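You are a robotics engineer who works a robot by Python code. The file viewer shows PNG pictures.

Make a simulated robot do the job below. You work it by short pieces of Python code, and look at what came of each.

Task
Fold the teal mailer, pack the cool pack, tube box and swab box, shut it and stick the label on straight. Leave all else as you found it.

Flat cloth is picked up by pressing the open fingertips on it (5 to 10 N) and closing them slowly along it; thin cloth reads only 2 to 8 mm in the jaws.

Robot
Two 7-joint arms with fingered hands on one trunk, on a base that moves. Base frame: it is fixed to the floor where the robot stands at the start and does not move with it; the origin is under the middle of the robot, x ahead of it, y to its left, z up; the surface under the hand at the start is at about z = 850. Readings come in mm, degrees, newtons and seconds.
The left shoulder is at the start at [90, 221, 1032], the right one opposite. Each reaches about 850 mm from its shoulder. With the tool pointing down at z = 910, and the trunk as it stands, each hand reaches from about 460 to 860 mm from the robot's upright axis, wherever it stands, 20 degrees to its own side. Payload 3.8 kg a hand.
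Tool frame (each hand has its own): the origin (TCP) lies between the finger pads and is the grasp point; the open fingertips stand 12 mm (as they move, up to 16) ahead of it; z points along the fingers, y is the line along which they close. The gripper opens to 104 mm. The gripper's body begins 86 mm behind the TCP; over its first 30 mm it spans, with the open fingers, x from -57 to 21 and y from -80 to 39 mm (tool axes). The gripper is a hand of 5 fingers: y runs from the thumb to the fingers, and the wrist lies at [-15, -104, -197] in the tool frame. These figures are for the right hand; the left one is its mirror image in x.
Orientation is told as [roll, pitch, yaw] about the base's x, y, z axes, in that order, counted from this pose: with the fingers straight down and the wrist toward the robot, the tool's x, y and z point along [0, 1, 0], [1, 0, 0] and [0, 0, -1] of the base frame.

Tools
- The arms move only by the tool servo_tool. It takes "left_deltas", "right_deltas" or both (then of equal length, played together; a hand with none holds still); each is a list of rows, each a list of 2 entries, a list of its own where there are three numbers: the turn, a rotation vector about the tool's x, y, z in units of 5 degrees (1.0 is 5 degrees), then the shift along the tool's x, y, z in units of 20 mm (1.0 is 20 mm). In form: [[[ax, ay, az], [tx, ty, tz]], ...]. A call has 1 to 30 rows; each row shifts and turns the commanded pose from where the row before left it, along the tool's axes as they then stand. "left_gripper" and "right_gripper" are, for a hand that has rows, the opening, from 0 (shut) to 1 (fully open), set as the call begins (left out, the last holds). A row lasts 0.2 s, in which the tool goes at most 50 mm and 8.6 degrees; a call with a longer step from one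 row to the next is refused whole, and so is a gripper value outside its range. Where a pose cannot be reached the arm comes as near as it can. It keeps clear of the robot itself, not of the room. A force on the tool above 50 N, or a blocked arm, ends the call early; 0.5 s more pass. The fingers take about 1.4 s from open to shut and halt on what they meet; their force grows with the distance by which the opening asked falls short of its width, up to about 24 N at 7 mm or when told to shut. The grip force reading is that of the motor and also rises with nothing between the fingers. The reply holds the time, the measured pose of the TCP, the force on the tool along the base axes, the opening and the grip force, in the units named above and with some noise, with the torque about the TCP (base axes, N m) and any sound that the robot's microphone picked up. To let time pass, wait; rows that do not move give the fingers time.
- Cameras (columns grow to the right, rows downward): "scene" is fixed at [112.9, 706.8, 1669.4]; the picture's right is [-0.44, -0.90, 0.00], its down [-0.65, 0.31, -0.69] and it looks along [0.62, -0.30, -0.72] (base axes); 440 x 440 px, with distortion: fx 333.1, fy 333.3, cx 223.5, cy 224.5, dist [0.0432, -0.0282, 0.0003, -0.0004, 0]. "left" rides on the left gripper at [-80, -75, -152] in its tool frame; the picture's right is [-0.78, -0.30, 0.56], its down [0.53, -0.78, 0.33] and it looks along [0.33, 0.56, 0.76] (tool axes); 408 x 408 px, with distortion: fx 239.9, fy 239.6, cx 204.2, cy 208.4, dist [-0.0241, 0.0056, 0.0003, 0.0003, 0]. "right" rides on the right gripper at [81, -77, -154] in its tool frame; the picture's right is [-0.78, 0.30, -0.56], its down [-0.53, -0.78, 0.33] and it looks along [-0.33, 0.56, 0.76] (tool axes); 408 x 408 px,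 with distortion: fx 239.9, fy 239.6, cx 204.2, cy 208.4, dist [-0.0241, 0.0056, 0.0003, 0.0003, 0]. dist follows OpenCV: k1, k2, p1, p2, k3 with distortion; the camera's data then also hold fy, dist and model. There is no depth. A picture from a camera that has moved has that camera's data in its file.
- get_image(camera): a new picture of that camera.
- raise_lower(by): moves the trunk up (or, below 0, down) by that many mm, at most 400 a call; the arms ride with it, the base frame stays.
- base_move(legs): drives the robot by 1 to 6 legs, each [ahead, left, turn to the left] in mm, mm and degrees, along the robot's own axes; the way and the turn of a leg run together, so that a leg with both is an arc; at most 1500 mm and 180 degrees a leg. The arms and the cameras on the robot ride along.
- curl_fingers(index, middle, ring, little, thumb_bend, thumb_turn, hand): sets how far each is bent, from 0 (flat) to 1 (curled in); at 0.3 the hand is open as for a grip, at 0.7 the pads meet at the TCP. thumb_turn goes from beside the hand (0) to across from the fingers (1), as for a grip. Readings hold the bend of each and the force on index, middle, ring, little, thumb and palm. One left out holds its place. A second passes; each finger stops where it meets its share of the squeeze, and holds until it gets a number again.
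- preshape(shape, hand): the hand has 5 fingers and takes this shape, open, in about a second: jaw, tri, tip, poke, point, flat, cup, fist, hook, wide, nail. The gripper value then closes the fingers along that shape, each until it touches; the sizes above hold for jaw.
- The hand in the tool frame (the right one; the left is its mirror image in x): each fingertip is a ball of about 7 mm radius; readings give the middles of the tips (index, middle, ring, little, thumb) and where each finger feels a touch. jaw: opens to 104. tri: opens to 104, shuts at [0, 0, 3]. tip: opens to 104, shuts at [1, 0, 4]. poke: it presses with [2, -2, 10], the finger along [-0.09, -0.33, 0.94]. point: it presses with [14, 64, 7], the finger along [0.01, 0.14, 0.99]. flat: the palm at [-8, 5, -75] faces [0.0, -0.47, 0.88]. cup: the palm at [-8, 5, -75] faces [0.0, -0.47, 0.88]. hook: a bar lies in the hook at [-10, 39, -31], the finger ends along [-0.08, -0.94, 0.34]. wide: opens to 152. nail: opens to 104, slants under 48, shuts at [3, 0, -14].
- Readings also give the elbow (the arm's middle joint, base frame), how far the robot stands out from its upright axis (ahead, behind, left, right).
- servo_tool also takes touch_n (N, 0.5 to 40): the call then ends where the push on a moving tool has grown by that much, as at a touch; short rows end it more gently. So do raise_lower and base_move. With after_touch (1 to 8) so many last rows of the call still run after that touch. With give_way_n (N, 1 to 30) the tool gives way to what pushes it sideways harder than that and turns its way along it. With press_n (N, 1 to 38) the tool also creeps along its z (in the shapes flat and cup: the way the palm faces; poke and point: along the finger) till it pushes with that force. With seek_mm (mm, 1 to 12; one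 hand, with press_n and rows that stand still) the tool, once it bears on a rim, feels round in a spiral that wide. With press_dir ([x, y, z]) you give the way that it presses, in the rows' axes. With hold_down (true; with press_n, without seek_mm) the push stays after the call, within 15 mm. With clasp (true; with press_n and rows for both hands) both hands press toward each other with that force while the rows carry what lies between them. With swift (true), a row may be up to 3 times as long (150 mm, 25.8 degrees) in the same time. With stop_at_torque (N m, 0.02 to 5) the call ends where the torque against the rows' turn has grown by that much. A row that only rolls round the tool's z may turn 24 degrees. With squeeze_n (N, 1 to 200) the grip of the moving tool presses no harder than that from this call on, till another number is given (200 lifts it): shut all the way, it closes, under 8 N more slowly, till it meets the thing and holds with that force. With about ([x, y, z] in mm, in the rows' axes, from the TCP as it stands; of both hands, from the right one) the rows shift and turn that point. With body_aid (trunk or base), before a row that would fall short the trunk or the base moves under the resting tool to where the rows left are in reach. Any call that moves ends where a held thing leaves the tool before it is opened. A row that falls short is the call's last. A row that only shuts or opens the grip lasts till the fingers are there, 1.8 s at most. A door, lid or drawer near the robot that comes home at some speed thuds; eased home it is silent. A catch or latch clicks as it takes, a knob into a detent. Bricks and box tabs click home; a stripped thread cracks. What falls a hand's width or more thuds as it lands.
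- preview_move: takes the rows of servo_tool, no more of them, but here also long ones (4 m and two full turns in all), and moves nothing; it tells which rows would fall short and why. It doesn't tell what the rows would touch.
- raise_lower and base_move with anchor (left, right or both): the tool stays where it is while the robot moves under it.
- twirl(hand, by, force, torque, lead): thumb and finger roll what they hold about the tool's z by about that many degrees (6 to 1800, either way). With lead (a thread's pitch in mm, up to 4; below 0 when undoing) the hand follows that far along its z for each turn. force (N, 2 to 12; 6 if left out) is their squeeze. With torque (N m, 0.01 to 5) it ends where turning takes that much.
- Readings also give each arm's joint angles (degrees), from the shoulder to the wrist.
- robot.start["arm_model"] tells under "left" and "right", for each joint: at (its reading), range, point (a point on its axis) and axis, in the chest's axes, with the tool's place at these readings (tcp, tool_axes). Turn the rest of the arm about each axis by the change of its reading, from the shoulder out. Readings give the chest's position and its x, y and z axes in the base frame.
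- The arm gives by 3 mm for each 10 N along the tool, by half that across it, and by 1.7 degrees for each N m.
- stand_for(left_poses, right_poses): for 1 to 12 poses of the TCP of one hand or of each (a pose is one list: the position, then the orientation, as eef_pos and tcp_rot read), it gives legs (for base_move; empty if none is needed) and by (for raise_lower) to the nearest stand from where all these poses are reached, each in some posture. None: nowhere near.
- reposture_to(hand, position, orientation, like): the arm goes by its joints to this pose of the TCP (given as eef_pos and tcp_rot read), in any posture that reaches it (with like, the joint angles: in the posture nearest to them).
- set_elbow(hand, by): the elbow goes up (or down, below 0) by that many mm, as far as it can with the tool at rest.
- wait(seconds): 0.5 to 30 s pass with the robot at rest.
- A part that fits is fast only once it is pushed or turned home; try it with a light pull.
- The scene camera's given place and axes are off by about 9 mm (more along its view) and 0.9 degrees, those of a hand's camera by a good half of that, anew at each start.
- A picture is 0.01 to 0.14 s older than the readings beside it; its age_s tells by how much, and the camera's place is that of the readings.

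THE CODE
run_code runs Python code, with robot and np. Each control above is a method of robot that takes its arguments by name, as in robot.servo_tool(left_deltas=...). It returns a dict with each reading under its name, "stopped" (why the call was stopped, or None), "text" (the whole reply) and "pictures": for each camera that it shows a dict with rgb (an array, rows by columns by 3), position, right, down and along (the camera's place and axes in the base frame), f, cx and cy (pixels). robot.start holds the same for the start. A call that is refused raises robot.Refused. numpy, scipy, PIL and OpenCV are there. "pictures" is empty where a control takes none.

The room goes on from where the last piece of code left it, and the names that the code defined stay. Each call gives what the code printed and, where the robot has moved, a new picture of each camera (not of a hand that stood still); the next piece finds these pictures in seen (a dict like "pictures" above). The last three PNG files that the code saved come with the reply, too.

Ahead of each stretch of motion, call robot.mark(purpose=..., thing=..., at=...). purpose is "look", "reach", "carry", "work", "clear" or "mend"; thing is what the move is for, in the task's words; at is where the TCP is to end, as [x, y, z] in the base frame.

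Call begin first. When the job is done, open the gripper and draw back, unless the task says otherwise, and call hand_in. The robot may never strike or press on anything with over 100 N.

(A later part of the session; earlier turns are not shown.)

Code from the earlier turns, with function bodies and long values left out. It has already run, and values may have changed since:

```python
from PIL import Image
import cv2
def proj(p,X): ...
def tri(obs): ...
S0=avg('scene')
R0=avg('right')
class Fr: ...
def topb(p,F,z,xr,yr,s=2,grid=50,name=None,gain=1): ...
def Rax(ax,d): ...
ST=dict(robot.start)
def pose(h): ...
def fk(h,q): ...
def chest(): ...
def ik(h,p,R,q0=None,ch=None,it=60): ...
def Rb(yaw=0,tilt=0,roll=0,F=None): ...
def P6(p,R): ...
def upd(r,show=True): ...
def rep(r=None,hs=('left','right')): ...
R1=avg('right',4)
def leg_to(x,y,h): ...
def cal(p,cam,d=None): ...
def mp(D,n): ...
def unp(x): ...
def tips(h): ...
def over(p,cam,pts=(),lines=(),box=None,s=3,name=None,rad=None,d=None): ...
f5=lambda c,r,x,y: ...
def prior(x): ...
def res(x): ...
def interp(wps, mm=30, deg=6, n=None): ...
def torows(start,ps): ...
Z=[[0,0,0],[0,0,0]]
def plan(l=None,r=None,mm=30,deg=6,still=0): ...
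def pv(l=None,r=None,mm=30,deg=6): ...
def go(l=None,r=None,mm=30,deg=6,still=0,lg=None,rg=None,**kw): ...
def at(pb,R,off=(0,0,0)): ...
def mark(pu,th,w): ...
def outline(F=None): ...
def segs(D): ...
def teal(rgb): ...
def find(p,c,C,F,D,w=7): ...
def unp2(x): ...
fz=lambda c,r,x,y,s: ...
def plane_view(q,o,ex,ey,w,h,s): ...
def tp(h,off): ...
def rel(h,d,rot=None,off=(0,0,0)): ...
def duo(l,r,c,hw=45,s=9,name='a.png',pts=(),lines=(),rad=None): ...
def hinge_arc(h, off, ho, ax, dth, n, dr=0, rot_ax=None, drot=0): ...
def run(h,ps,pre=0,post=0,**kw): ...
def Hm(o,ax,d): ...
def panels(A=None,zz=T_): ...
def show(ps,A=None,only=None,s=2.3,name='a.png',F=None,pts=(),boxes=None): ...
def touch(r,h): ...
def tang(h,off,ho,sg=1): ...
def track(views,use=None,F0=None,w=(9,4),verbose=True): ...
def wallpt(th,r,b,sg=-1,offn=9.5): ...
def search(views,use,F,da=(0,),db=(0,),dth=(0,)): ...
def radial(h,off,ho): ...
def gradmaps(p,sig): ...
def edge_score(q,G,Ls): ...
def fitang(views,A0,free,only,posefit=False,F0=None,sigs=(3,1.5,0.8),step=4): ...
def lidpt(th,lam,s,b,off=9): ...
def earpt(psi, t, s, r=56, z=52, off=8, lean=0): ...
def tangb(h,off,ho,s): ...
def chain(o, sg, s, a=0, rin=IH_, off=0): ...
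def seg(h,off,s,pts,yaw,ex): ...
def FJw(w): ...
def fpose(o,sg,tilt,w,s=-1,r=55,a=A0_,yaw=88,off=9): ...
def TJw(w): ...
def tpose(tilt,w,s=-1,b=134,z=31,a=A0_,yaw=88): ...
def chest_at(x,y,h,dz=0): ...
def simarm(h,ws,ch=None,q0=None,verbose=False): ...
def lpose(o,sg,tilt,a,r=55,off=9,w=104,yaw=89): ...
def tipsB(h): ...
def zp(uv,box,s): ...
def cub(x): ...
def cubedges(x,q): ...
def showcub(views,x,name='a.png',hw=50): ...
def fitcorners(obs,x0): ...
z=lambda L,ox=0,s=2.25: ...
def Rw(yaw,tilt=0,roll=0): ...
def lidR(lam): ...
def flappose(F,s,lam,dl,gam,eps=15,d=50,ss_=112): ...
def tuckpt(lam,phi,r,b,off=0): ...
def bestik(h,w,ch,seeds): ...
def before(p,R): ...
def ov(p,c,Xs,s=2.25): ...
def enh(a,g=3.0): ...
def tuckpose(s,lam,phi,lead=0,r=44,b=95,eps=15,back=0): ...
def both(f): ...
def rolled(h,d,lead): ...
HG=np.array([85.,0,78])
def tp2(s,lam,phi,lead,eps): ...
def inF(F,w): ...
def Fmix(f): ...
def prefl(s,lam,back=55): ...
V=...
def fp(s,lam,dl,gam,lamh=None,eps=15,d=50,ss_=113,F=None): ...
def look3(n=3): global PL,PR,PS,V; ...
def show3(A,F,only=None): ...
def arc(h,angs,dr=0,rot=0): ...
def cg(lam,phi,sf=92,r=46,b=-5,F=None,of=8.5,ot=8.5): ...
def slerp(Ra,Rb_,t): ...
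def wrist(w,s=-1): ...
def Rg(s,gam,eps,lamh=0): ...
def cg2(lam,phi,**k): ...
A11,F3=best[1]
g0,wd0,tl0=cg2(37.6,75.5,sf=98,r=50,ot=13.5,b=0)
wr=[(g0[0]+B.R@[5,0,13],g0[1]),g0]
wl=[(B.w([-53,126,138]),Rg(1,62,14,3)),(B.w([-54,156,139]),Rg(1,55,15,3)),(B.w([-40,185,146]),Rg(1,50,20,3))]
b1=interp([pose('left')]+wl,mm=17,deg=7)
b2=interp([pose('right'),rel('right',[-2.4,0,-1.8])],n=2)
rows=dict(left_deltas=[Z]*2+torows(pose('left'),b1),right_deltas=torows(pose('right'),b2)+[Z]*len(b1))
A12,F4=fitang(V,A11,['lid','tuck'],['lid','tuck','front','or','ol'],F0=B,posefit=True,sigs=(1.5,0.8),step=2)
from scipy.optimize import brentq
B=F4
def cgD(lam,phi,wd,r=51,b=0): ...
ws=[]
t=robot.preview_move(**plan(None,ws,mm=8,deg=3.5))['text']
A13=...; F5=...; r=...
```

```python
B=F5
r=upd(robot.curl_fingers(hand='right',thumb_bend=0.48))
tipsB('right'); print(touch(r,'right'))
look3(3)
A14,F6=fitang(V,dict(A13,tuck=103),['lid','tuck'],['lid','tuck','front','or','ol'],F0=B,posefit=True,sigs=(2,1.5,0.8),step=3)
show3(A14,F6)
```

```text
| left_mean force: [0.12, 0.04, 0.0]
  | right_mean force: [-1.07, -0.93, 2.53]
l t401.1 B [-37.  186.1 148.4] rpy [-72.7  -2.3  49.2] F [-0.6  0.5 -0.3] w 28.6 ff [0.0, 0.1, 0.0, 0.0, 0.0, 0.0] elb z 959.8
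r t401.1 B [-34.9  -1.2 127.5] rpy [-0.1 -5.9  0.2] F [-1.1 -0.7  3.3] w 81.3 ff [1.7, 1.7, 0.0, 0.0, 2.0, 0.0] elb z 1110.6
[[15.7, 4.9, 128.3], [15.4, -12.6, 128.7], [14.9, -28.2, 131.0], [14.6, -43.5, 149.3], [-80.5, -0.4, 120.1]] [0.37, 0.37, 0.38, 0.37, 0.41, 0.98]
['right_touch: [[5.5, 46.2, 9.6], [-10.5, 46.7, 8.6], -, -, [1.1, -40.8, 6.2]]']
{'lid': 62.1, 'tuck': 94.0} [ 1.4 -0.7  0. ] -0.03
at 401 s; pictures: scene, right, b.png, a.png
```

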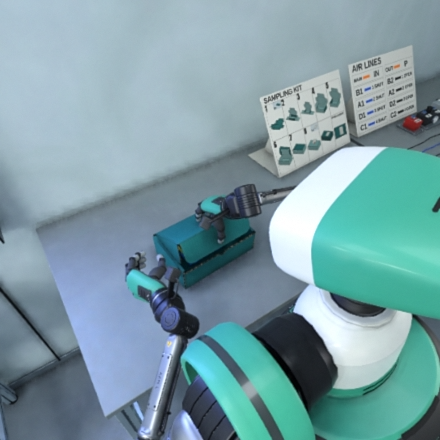

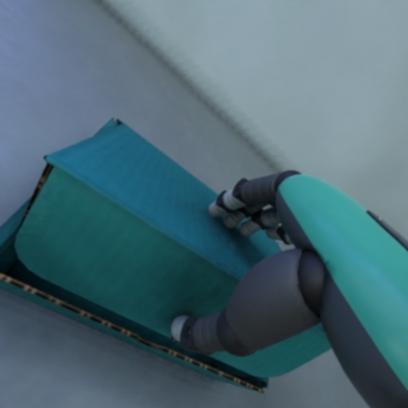

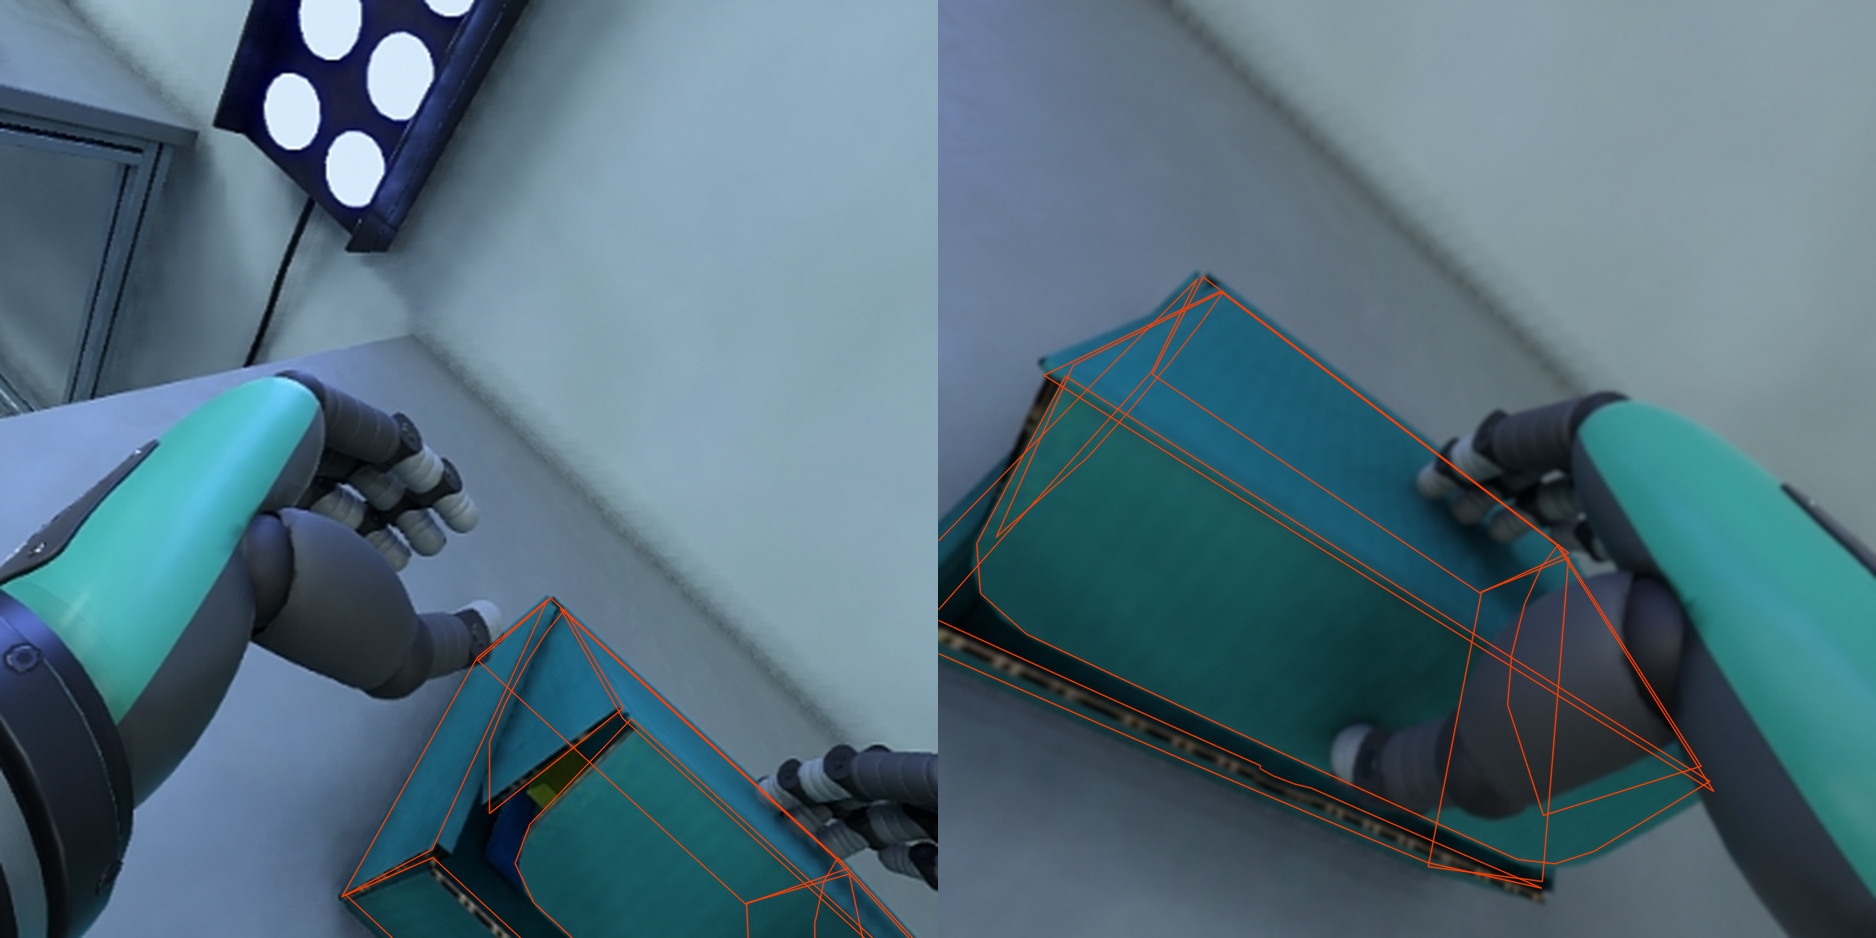

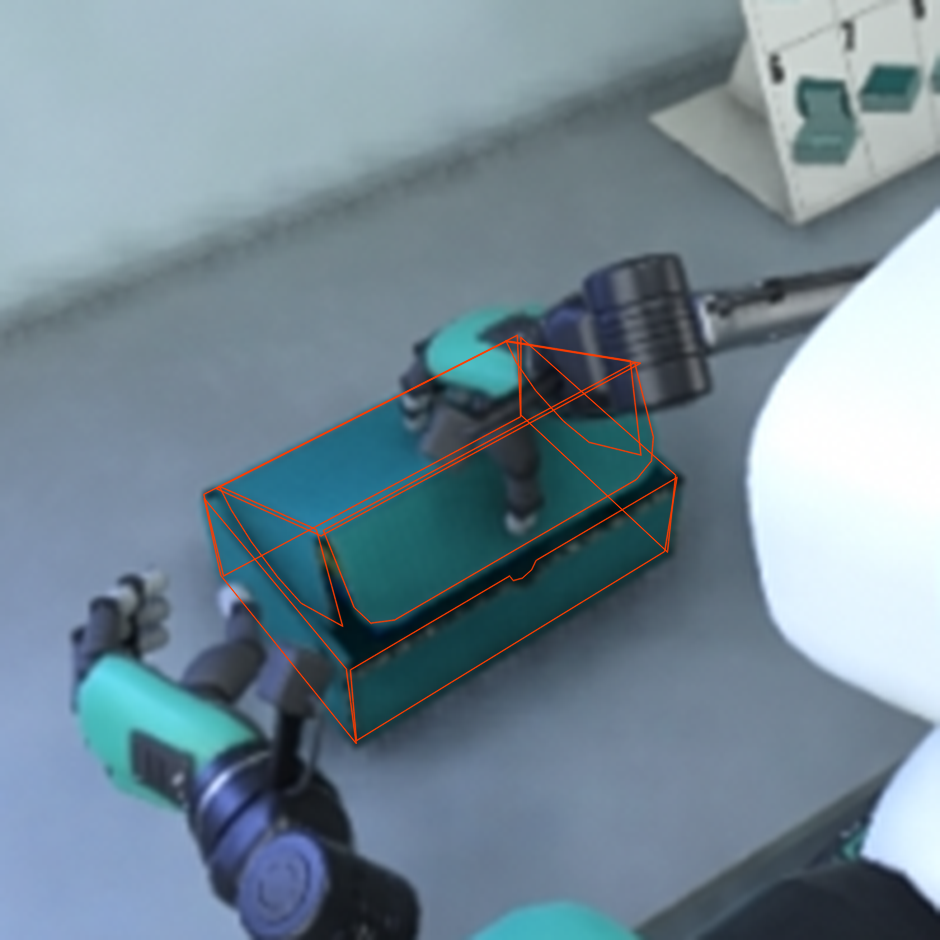

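```python
print(r['text'])
g=robot.get_image(camera='right'); print([k for k in g.keys()]); print(g['text'][:1500])
```

```text
time: 401.1
left_eef_pos: [669.1, 629.0, 998.4]
left_tcp_rot: [-72.7, -2.3, 61.3]
left_ft_force: [-0.7, 0.4, -0.3]
left_mean force: [0.12, 0.04, 0.0]
left_moment: [0.0, 0.02, 0.0]
left_grip_width: 28.6
left_gripper_force: 0.0
left_shape: jaw
left_bend: [0.6, 0.6, 0.6, 0.6, 0.59, 1.0]
left_finger forces: [0.0, 0.1, 0.0, 0.0, 0.0, 0.0]
left_fingertips: [[-5.7, 20.2, 3.6], [10.8, 20.2, 3.5], [26.7, 21.5, 1.6], [43.2, 21.6, -11.9], [0.6, -22.5, 3.1]]
left_joint angles: [-3.2, 43.7, -23.6, 142.5, -25.4, -57.4, 136.3]
left_elbow: [191.2, 817.1, 959.8]
right_eef_pos: [710.5, 446.3, 977.5]
right_tcp_rot: [-0.1, -5.9, 12.3]
right_ft_force: [-0.9, -0.9, 3.3]
right_mean force: [-1.07, -0.93, 2.53]
right_moment: [0.02, -0.1, -0.01]
right_grip_width: 81.3
right_gripper_force: 2.6
right_shape: fingers
right_bend: [0.37, 0.37, 0.38, 0.37, 0.41, 0.98]
right_finger forces: [1.7, 1.7, 0.0, 0.0, 2.0, 0.0]
right_fingertips: [[5.9, 50.4, 4.4], [-11.6, 50.1, 4.0], [-27.2, 49.8, 1.7], [-42.5, 51.3, -16.5], [1.0, -46.2, 2.7]]
right_touch: [[5.5, 46.2, 9.6], [-10.5, 46.7, 8.6], -, -, [1.1, -40.8, 6.2]]
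right_joint angles: [78.1, 38.3, -75.6, 122.7, 37.6, -90.6, 75.7]
right_elbow: [573.8, 78.9, 1110.6]
trunk travel left (down, up): [-255.0, 201.0]
robot x, y, heading: [233.9, 404.7, 10.4]
stands out: [546.0, 392.0, 487.0, 439.0]
chest position: [234.1, 403.4, 1183.4]
chest axes: [[0.9778, 0.1805, -0.1062], [-0.1815, 0.9834, 0.0], [0.1045, 0.0192, 0.9943]]
['stopped', 'text', 'taken', 'pictures']
taken
at 401 s; pictures: none, as the robot has not moved
```

```python
B=F5
r=upd(robot.servo_tool(right_deltas=[[[0,0,0],[0,1.6/20,0]]]*4+[Z],right_gripper=0.67,squeeze_n=16))
tipsB('right'); print(touch(r,'right'))
look3(3)
A14,F6=fitang(V,dict(A13,tuck=103),['lid','tuck'],['lid','tuck','front','or','ol'],F0=B,posefit=True,sigs=(2,1.5,0.8),step=3)
show3(A14,F6)
```

```text
| right joints allow a turn about the tool's z of: [100.0, -230.0]
l t402.2 B [-37.3 186.3 148.5] rpy [-72.7  -2.3  49.2] F [ 0.5 -0.6  0.4] w 28.6 ff [0.0, 0.0, 0.1, 0.0, 0.0, 0.0] elb z 959.8
r t402.2 B [-29.1  -1.8 127.1] rpy [-0.1 -5.9  0.3] F [-2.9  0.2  3.5] w 79.3 ff [2.5, 0.6, 0.0, 0.0, 3.0, 0.0] elb z 1110.0
[[20.0, 3.9, 127.0], [20.0, -12.9, 128.6], [15.5, -28.9, 131.7], [16.0, -43.2, 145.9], [-71.5, -2.7, 120.0]] [0.38, 0.38, 0.41, 0.41, 0.42, 0.99]
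['right_touch: [[6.8, 44.8, 8.8], [-10.7, 45.3, 9.7], -, -, [0.5, -38.0, 6.1]]']
{'lid': 61.8, 'tuck': 98.3} [4.5 0.6 0. ] -0.18
at 402 s; pictures: scene, right, b.png, a.png
```

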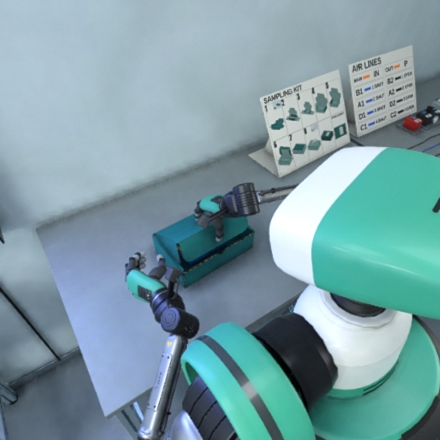

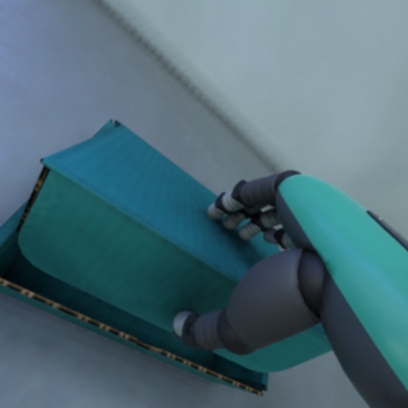

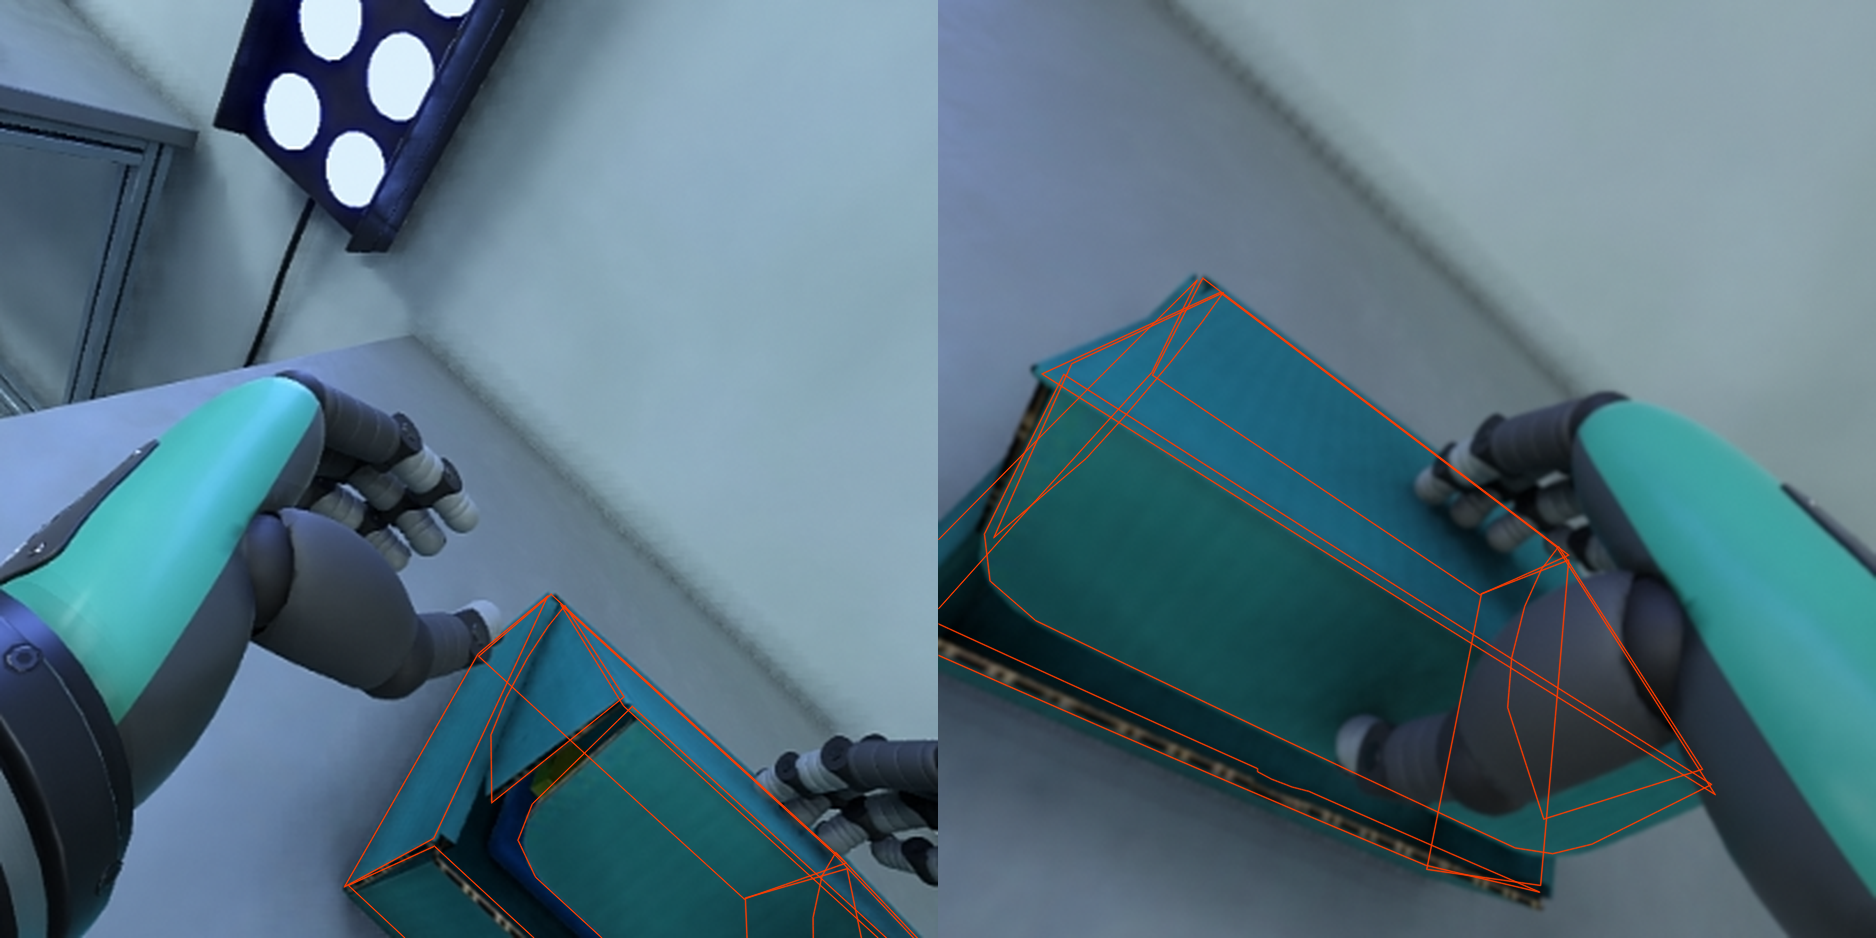

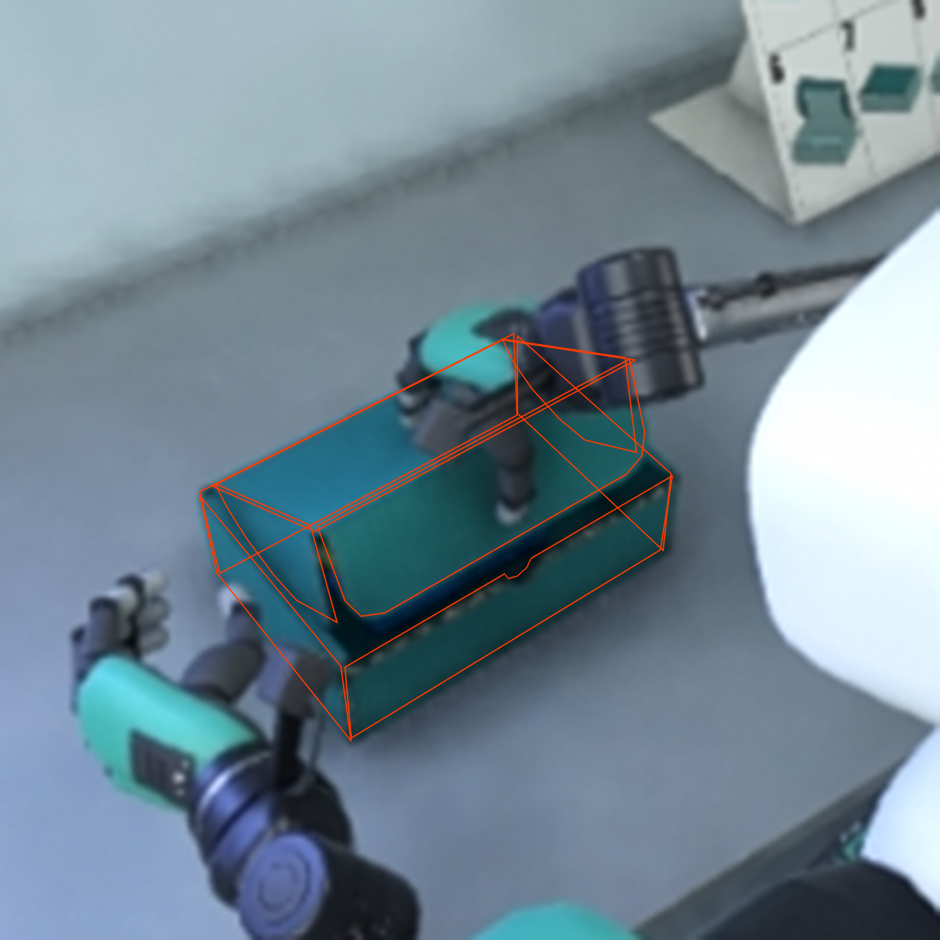

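```python
B=F6
wr=arc('right',[2.5,5,7.5,9.7],0,9.7)
rows=torows(pose('right'),interp([pose('right')]+wr,n=8))
r=upd(robot.servo_tool(right_deltas=rows,touch_n=6))
tipsB('right'); print(touch(r,'right'))
look3(3)
A15,F7=fitang(V,dict(A14,lid=71.5,tuck=102),['lid'],['lid','front','or','ol'],F0=B,posefit=True,sigs=(1.5,0.8),step=2)
show3(A15,F7,only=['lid','front','or','ol','back'])
```

```text
| right joints allow a turn about the tool's z of: [90.0, -250.0]
l t404.1 B [-42.1 185.5 148.3] rpy [-72.7  -2.3  49.4] F [ 0.6 -0.6 -0.4] w 28.6 ff [0.0, 0.0, 0.0, 0.0, 0.0, 0.0] elb z 959.8
r t404.1 B [-41.   -3.  107.8] rpy [ -0.2 -15.6   0.8] F [0.3 0.6 3.6] w 74.0 ff [2.3, 1.4, 0.2, 0.0, 2.7, 0.0] elb z 1094.8
[[5.4, 2.7, 116.3], [7.2, -13.3, 116.6], [0.9, -29.4, 119.7], [-1.1, -45.0, 132.9], [-79.7, -1.7, 93.9]] [0.39, 0.39, 0.43, 0.43, 0.44, 0.99]
['right_touch: [[6.5, 43.8, 7.1], [-9.5, 45.0, 10.2], -, -, [0.2, -35.0, 6.5]]']
{'lid': 71.1} [ 0.3 -0.8  0. ] 0.2
at 404 s; pictures: scene, right, b.png, a.png
```

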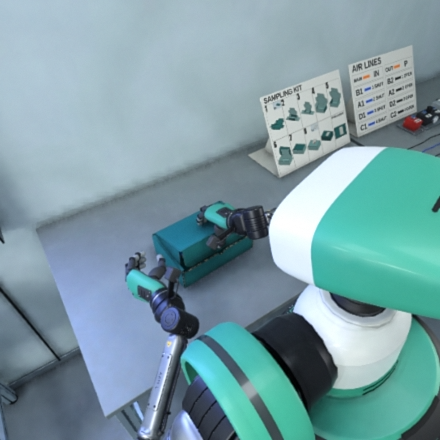

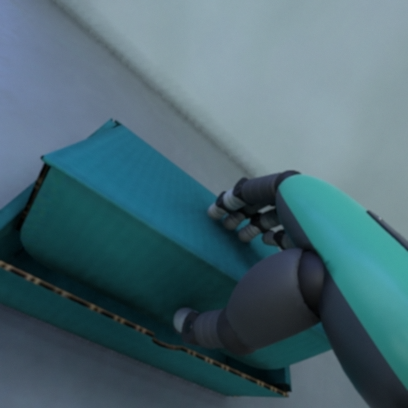

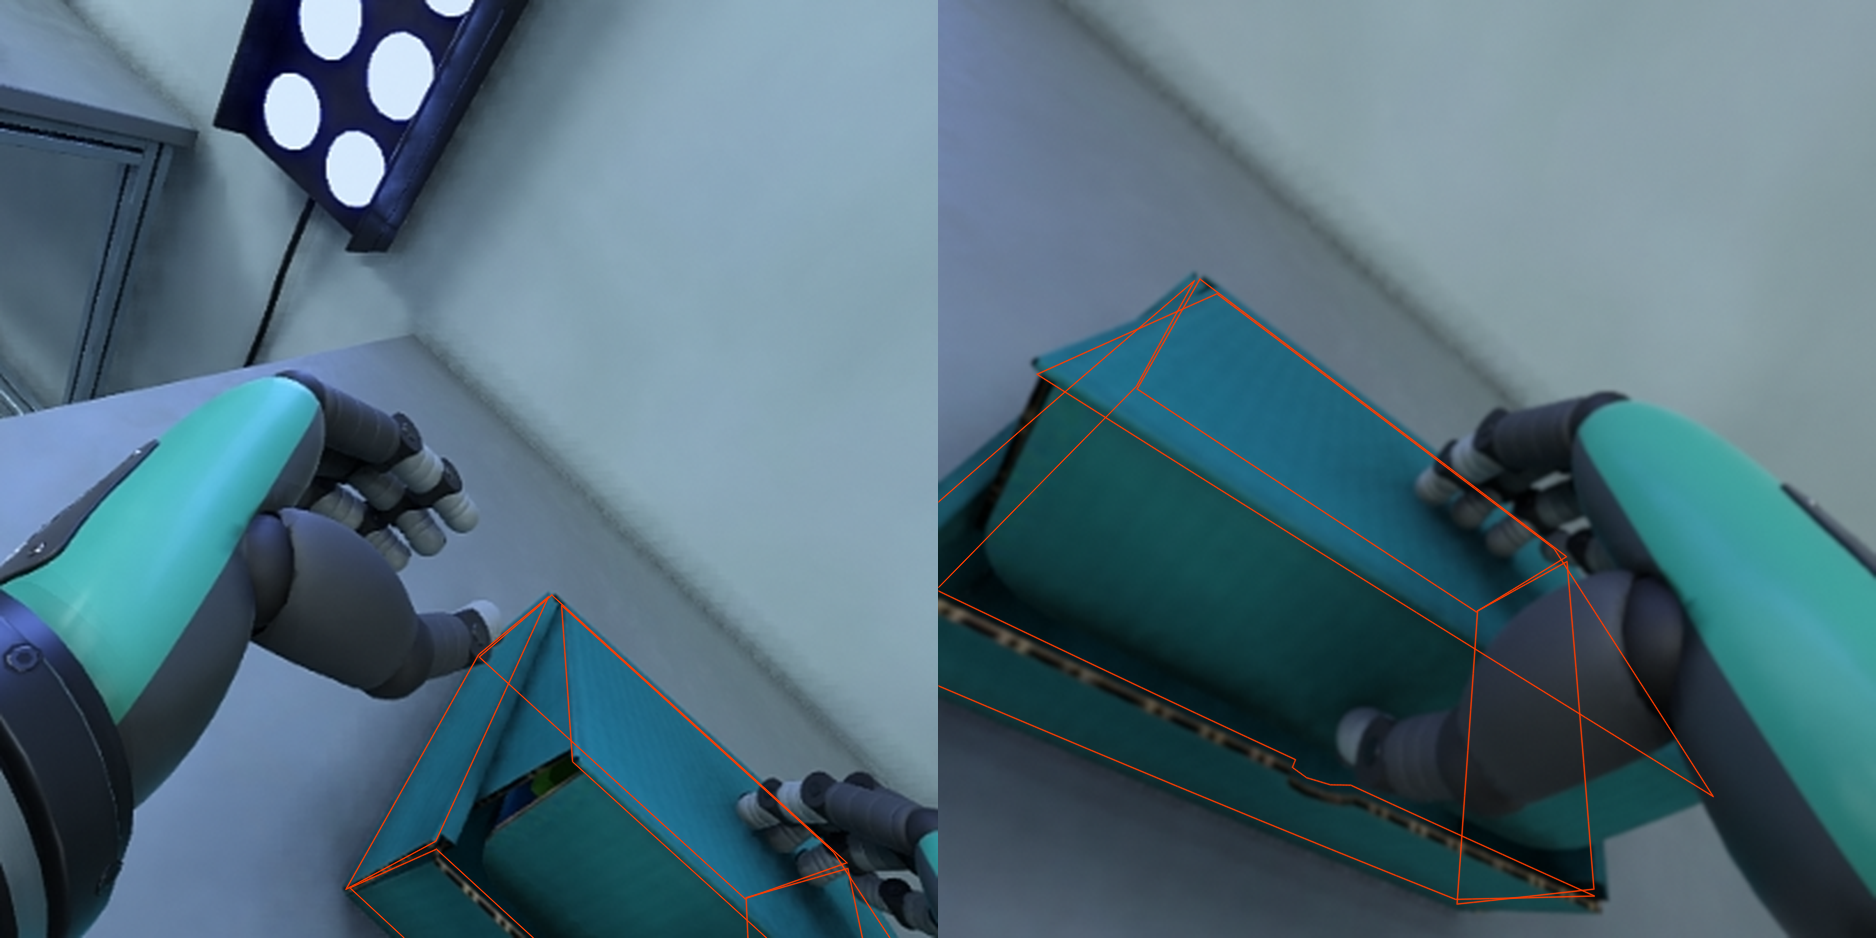

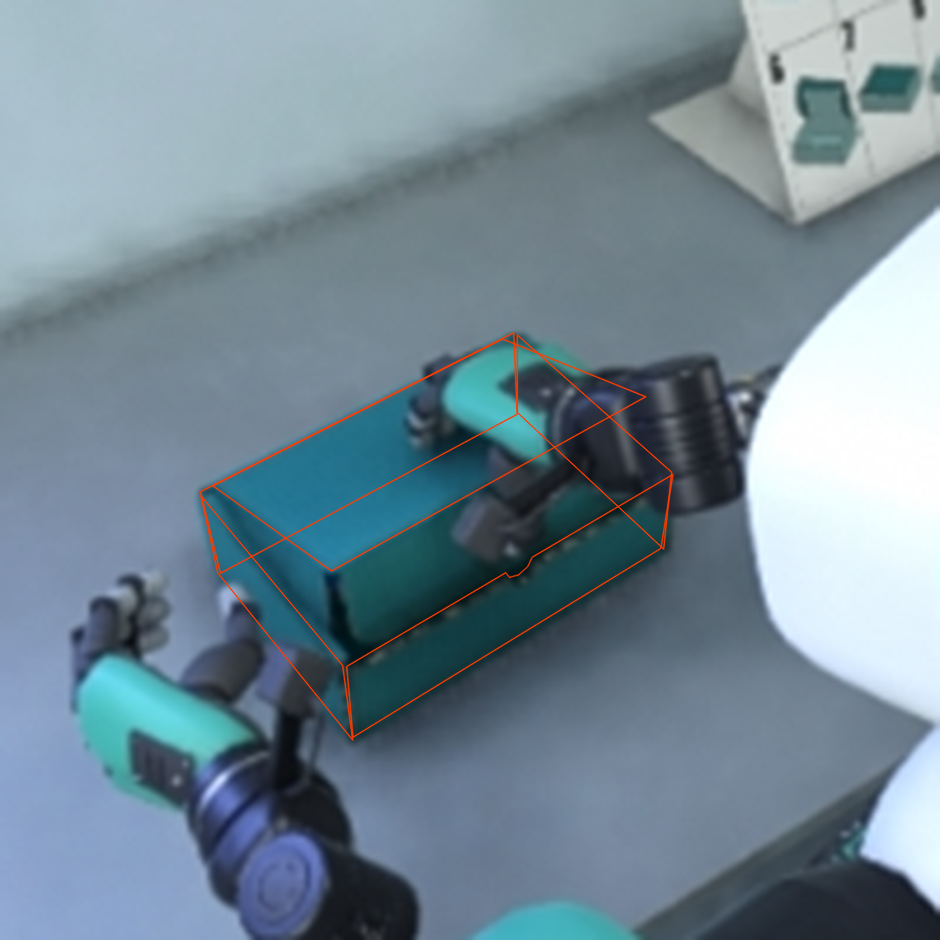

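```python
p,R=pose('right'); fo=(np.array(ST['right_fingertips'][0])+np.array(ST['right_fingertips'][1]))/2; print(fo,tp('right',fo))
def fing(lam,tilt,sf=87.5,of=7.3,b=-5.3):
    l=np.radians(lam); return at(HG+np.array([-sf*np.sin(l)+of*np.cos(l),b,sf*np.cos(l)+of*np.sin(l)]),Rb(0.5,tilt),fo)
wr=[fing(72,12,sf=88.5),fing(77,7,sf=89),fing(83,1.5,sf=89),fing(89,-3.5,sf=89),fing(94,-6,sf=89)]
to=ST['right_fingertips'][4]
for w in wr: print(np.round(B.l(w[0]+w[1]@fo),1),np.round(B.l(w[0]+w[1]@to),1))
t=robot.preview_move(**plan(None,wr,mm=4,deg=3))['text']; print(t[:40])
if 'every row' in t:
    mark('work','teal mailer',wr[-1])
    r=go(None,wr,mm=4,deg=3,touch_n=7)
    tipsB('right'); print(touch(r,'right'))
    look3(3)
    A16,F7=fitang(V,dict(A15,lid=93,tuck=88),['lid'],['lid','front','or','ol'],F0=B,posefit=True,sigs=(1.5,0.8),step=2)
    show3(A16,F7,only=['lid','front','or','ol','back'])
```

```text
[-2.9 47.8  4.4] [  6.2977119   -5.28441253 116.42622794]
[  3.1  -5.3 112.3] [-84.1  -1.4  95.2]
[-1.000e-01 -5.300e+00  1.051e+02] [-88.4  -1.4  95.7]
[-2.4 -5.3 96.1] [-91.3  -1.4  95.2]
[-3.9 -5.3 86.9] [-92.4  -1.4  93.7]
[-4.3 -5.3 79.1] [-92.5  -1.4  89.7]
every row is in reach
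right fingertips a
STOPPED: stopped in row 8 (right hand): the held thing left the tool; the commanded pose is now the measured one
  | right joints allow a turn about the tool's z of: [110.0, -220.0]
  | stopped in row 8 (right hand): the held thing left the tool; the commanded pose is now the measured one
l t406.3 B [-41.5 184.9 147.7] rpy [-72.6  -2.3  49.4] F [-0.9 -0.1  0.4] w 28.6 ff [0.0, 0.1, 0.0, 0.0, 0.0, 0.0] elb z 960.5
r t406.3 B [-48.6  -1.8  92.3] rpy [0.2 3.1 0.4] F [0.3 0.4 0.1] w 68.5 ff [0.0, 0.0, 0.0, 0.0, 0.0, 0.1] elb z 1100.0
  err right [2.8 1.  3.9] 2.9
[[-6.5, 4.8, 86.4], [-6.9, -12.5, 86.1], [-6.1, -28.3, 89.6], [-4.8, -43.6, 102.1], [-92.5, -1.7, 92.0]] [0.43, 0.44, 0.44, 0.44, 0.44, 0.99]
[]
{'lid': 95.4} [ 0.2 -2.1  0. ] 0.44
at 406 s; pictures: scene, right, b.png, a.png
```

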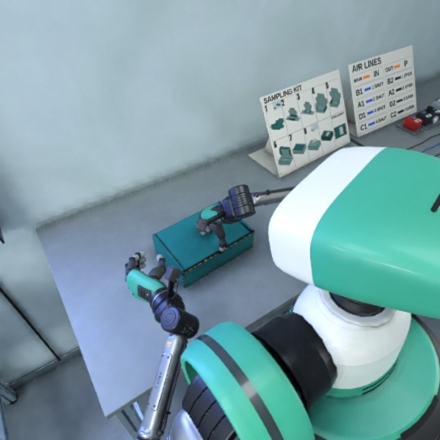

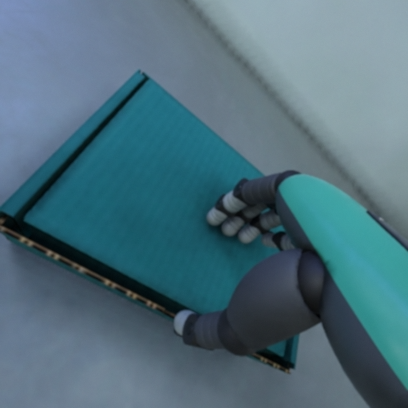

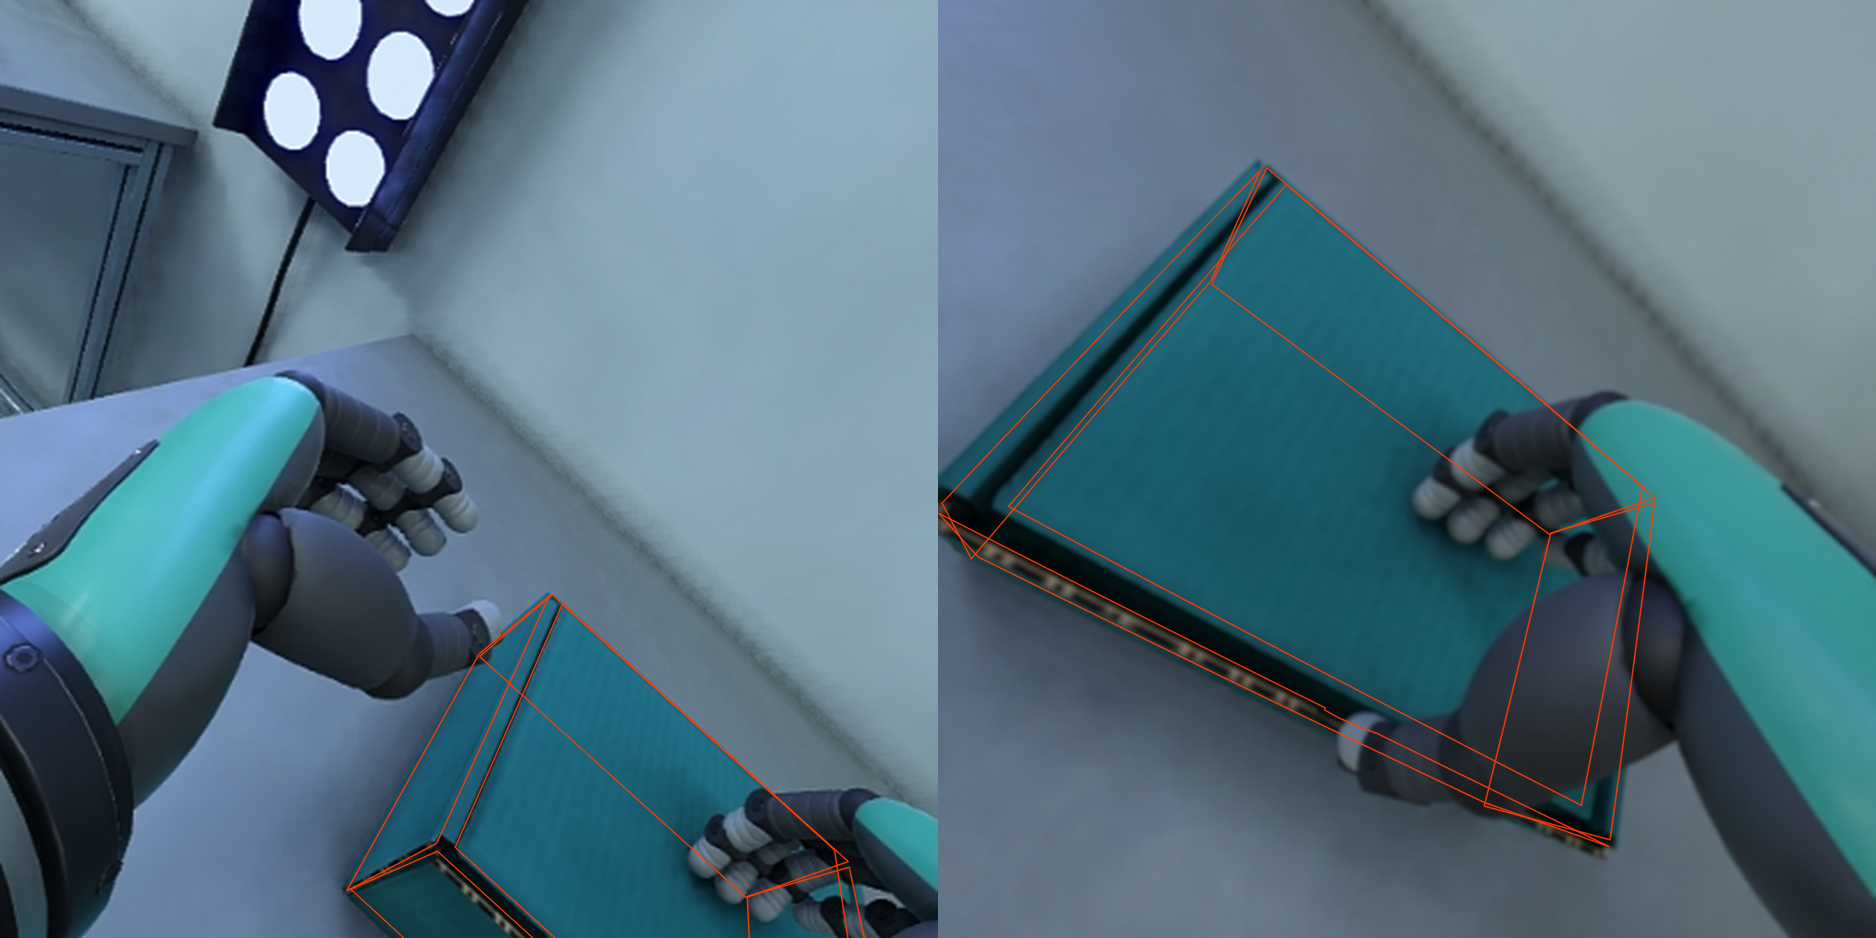

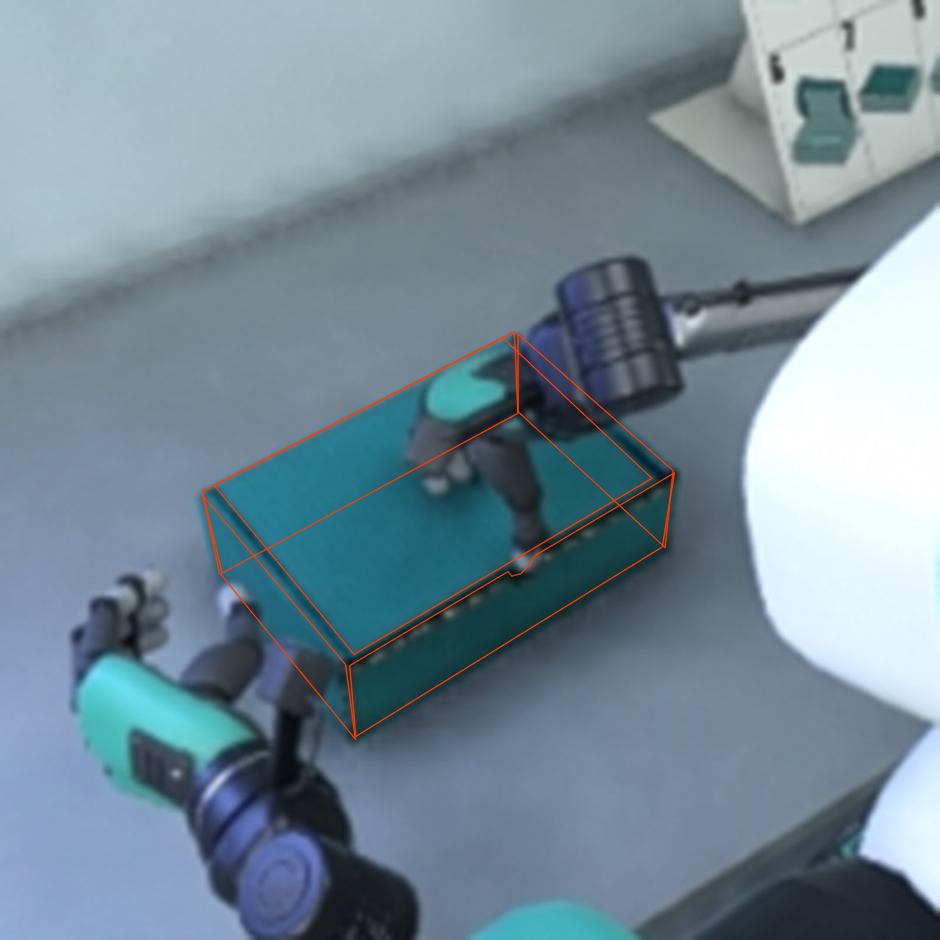

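```python
B=F7
print(B.o,B.th)
def crop(p,box,w=900,g=0.8):
    im=Image.fromarray(p['rgb']).crop(box); s=w/(box[2]-box[0]); a=np.array(im.resize((w,int(s*(box[3]-box[1]))),Image.BICUBIC)).astype(float)
    return np.clip(255*(a/255)**g,0,255).astype(np.uint8)
Image.fromarray(np.hstack([crop(R0,(0,0,408,408)),crop(R1,(0,0,408,408))])).save('a.png')
Image.fromarray(crop(S0,(240,30,440,230),1000)).save('b.png')
```

```text
[749.32260648 454.28075958 850.        ] 12.364508321077409
at 406 s; pictures: a.png, b.png
```

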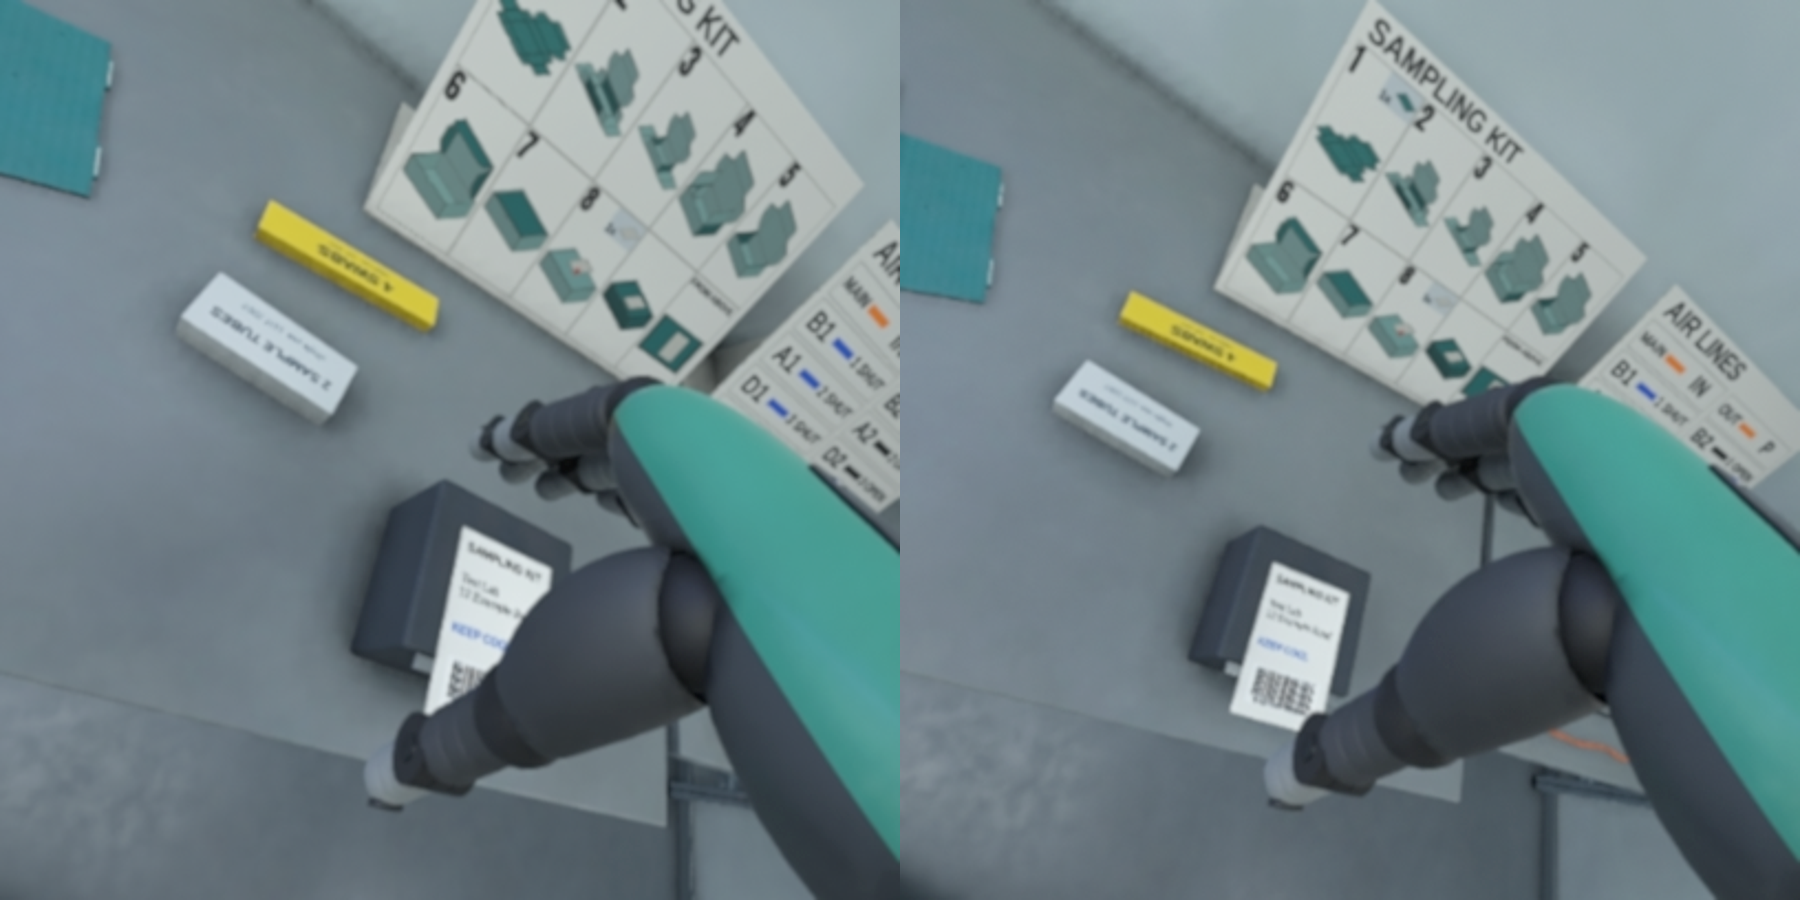

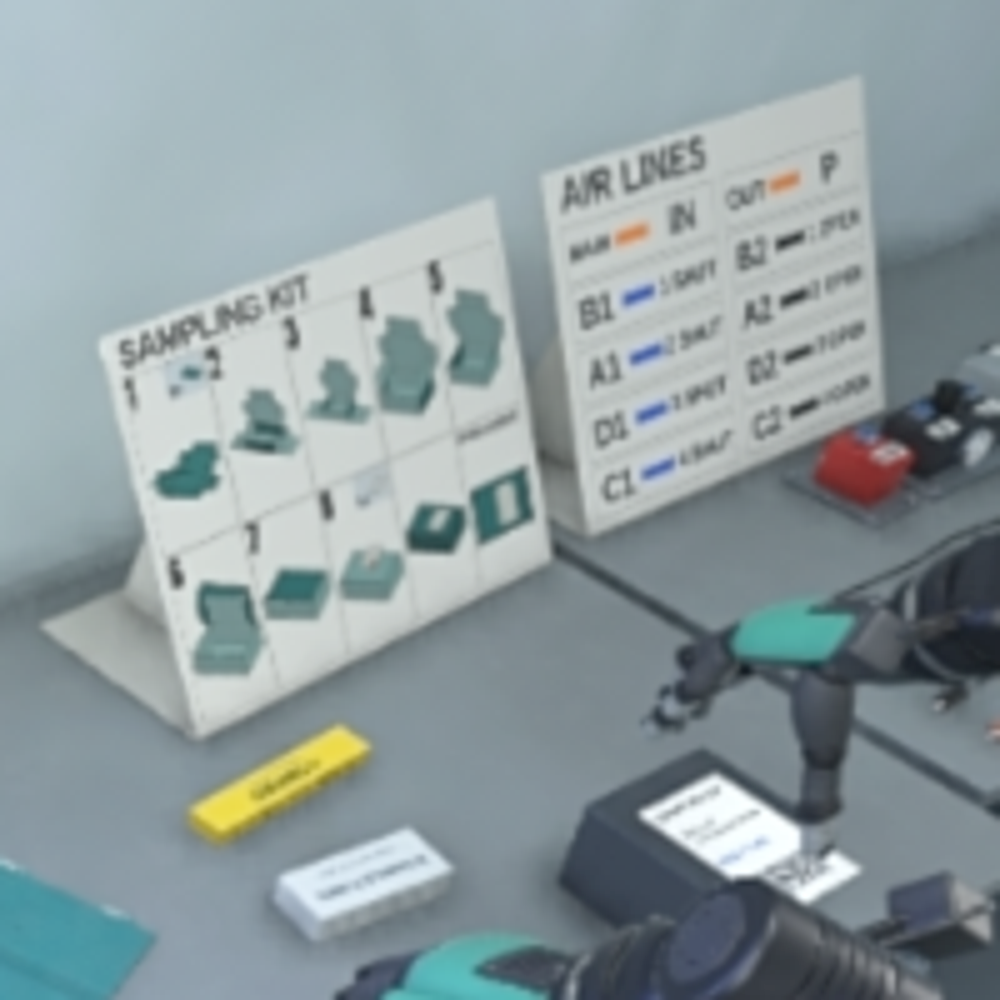

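```python
qS,q0_,q1_=cal(S0,'scene'),cal(R0,'right'),cal(R1,'right')
k=408/900
u=lambda x,y:np.array([x*k-.5,y*k-.5]); v=lambda x,y:np.array([240+x/5-.5,30+y/5-.5])
TL=tri([(qS,v(100,340)),(q1_,u(472,-2))]); TR=tri([(qS,v(493,198)),(q1_,u(747,258)),(q0_,u(865,183))]); BLc=tri([(qS,v(197,741)),(q1_,u(314,287)),(q0_,u(363,207))])
print(TL,TR,BLc)
tl,tr,bl=TL[0],TR[0],BLc[0]
def cardview(q,x0=0.38,x1=1.02,y0=0.5,y1=1.03,s=6):
    W=np.linalg.norm(tr-tl);H=np.linalg.norm(bl-tl)
    xs=np.arange(x0*W,x1*W,1/s)/W; ys=np.arange(y0*H,y1*H,1/s)/H; X,Y=np.meshgrid(xs,ys)
    P=tl+X[...,None]*(tr-tl)+Y[...,None]*(bl-tl); uv=proj(q,P).astype(np.float32)
    return cv2.remap(q['rgb'],uv[...,0],uv[...,1],cv2.INTER_LANCZOS4)
Image.fromarray(np.vstack([cardview(q0_),cardview(qS)])).save('a.png')
Image.fromarray(np.hstack([topb(q,Fr(0,0,0,0),930,(500,760),(-270,-50),s=3,grid=50) for q in (q0_,q1_,qS)])).save('b.png')
```

```text
(array([1098.41524123,   81.45395721, 1115.16795333]), [array([-0. ,  0.2]), array([ 0.2, -0.2])]) (array([1174.25937285, -323.06752238, 1117.87453666]), [array([-0.3,  0.2]), array([-0., -0.]), array([0.7, 0.1])]) (array([948.74529892,  54.8475996 , 856.99227061]), [array([-0., -0.]), array([-0.4, -0.3]), array([0.5, 0.3])])
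at 406 s; pictures: a.png, b.png
```

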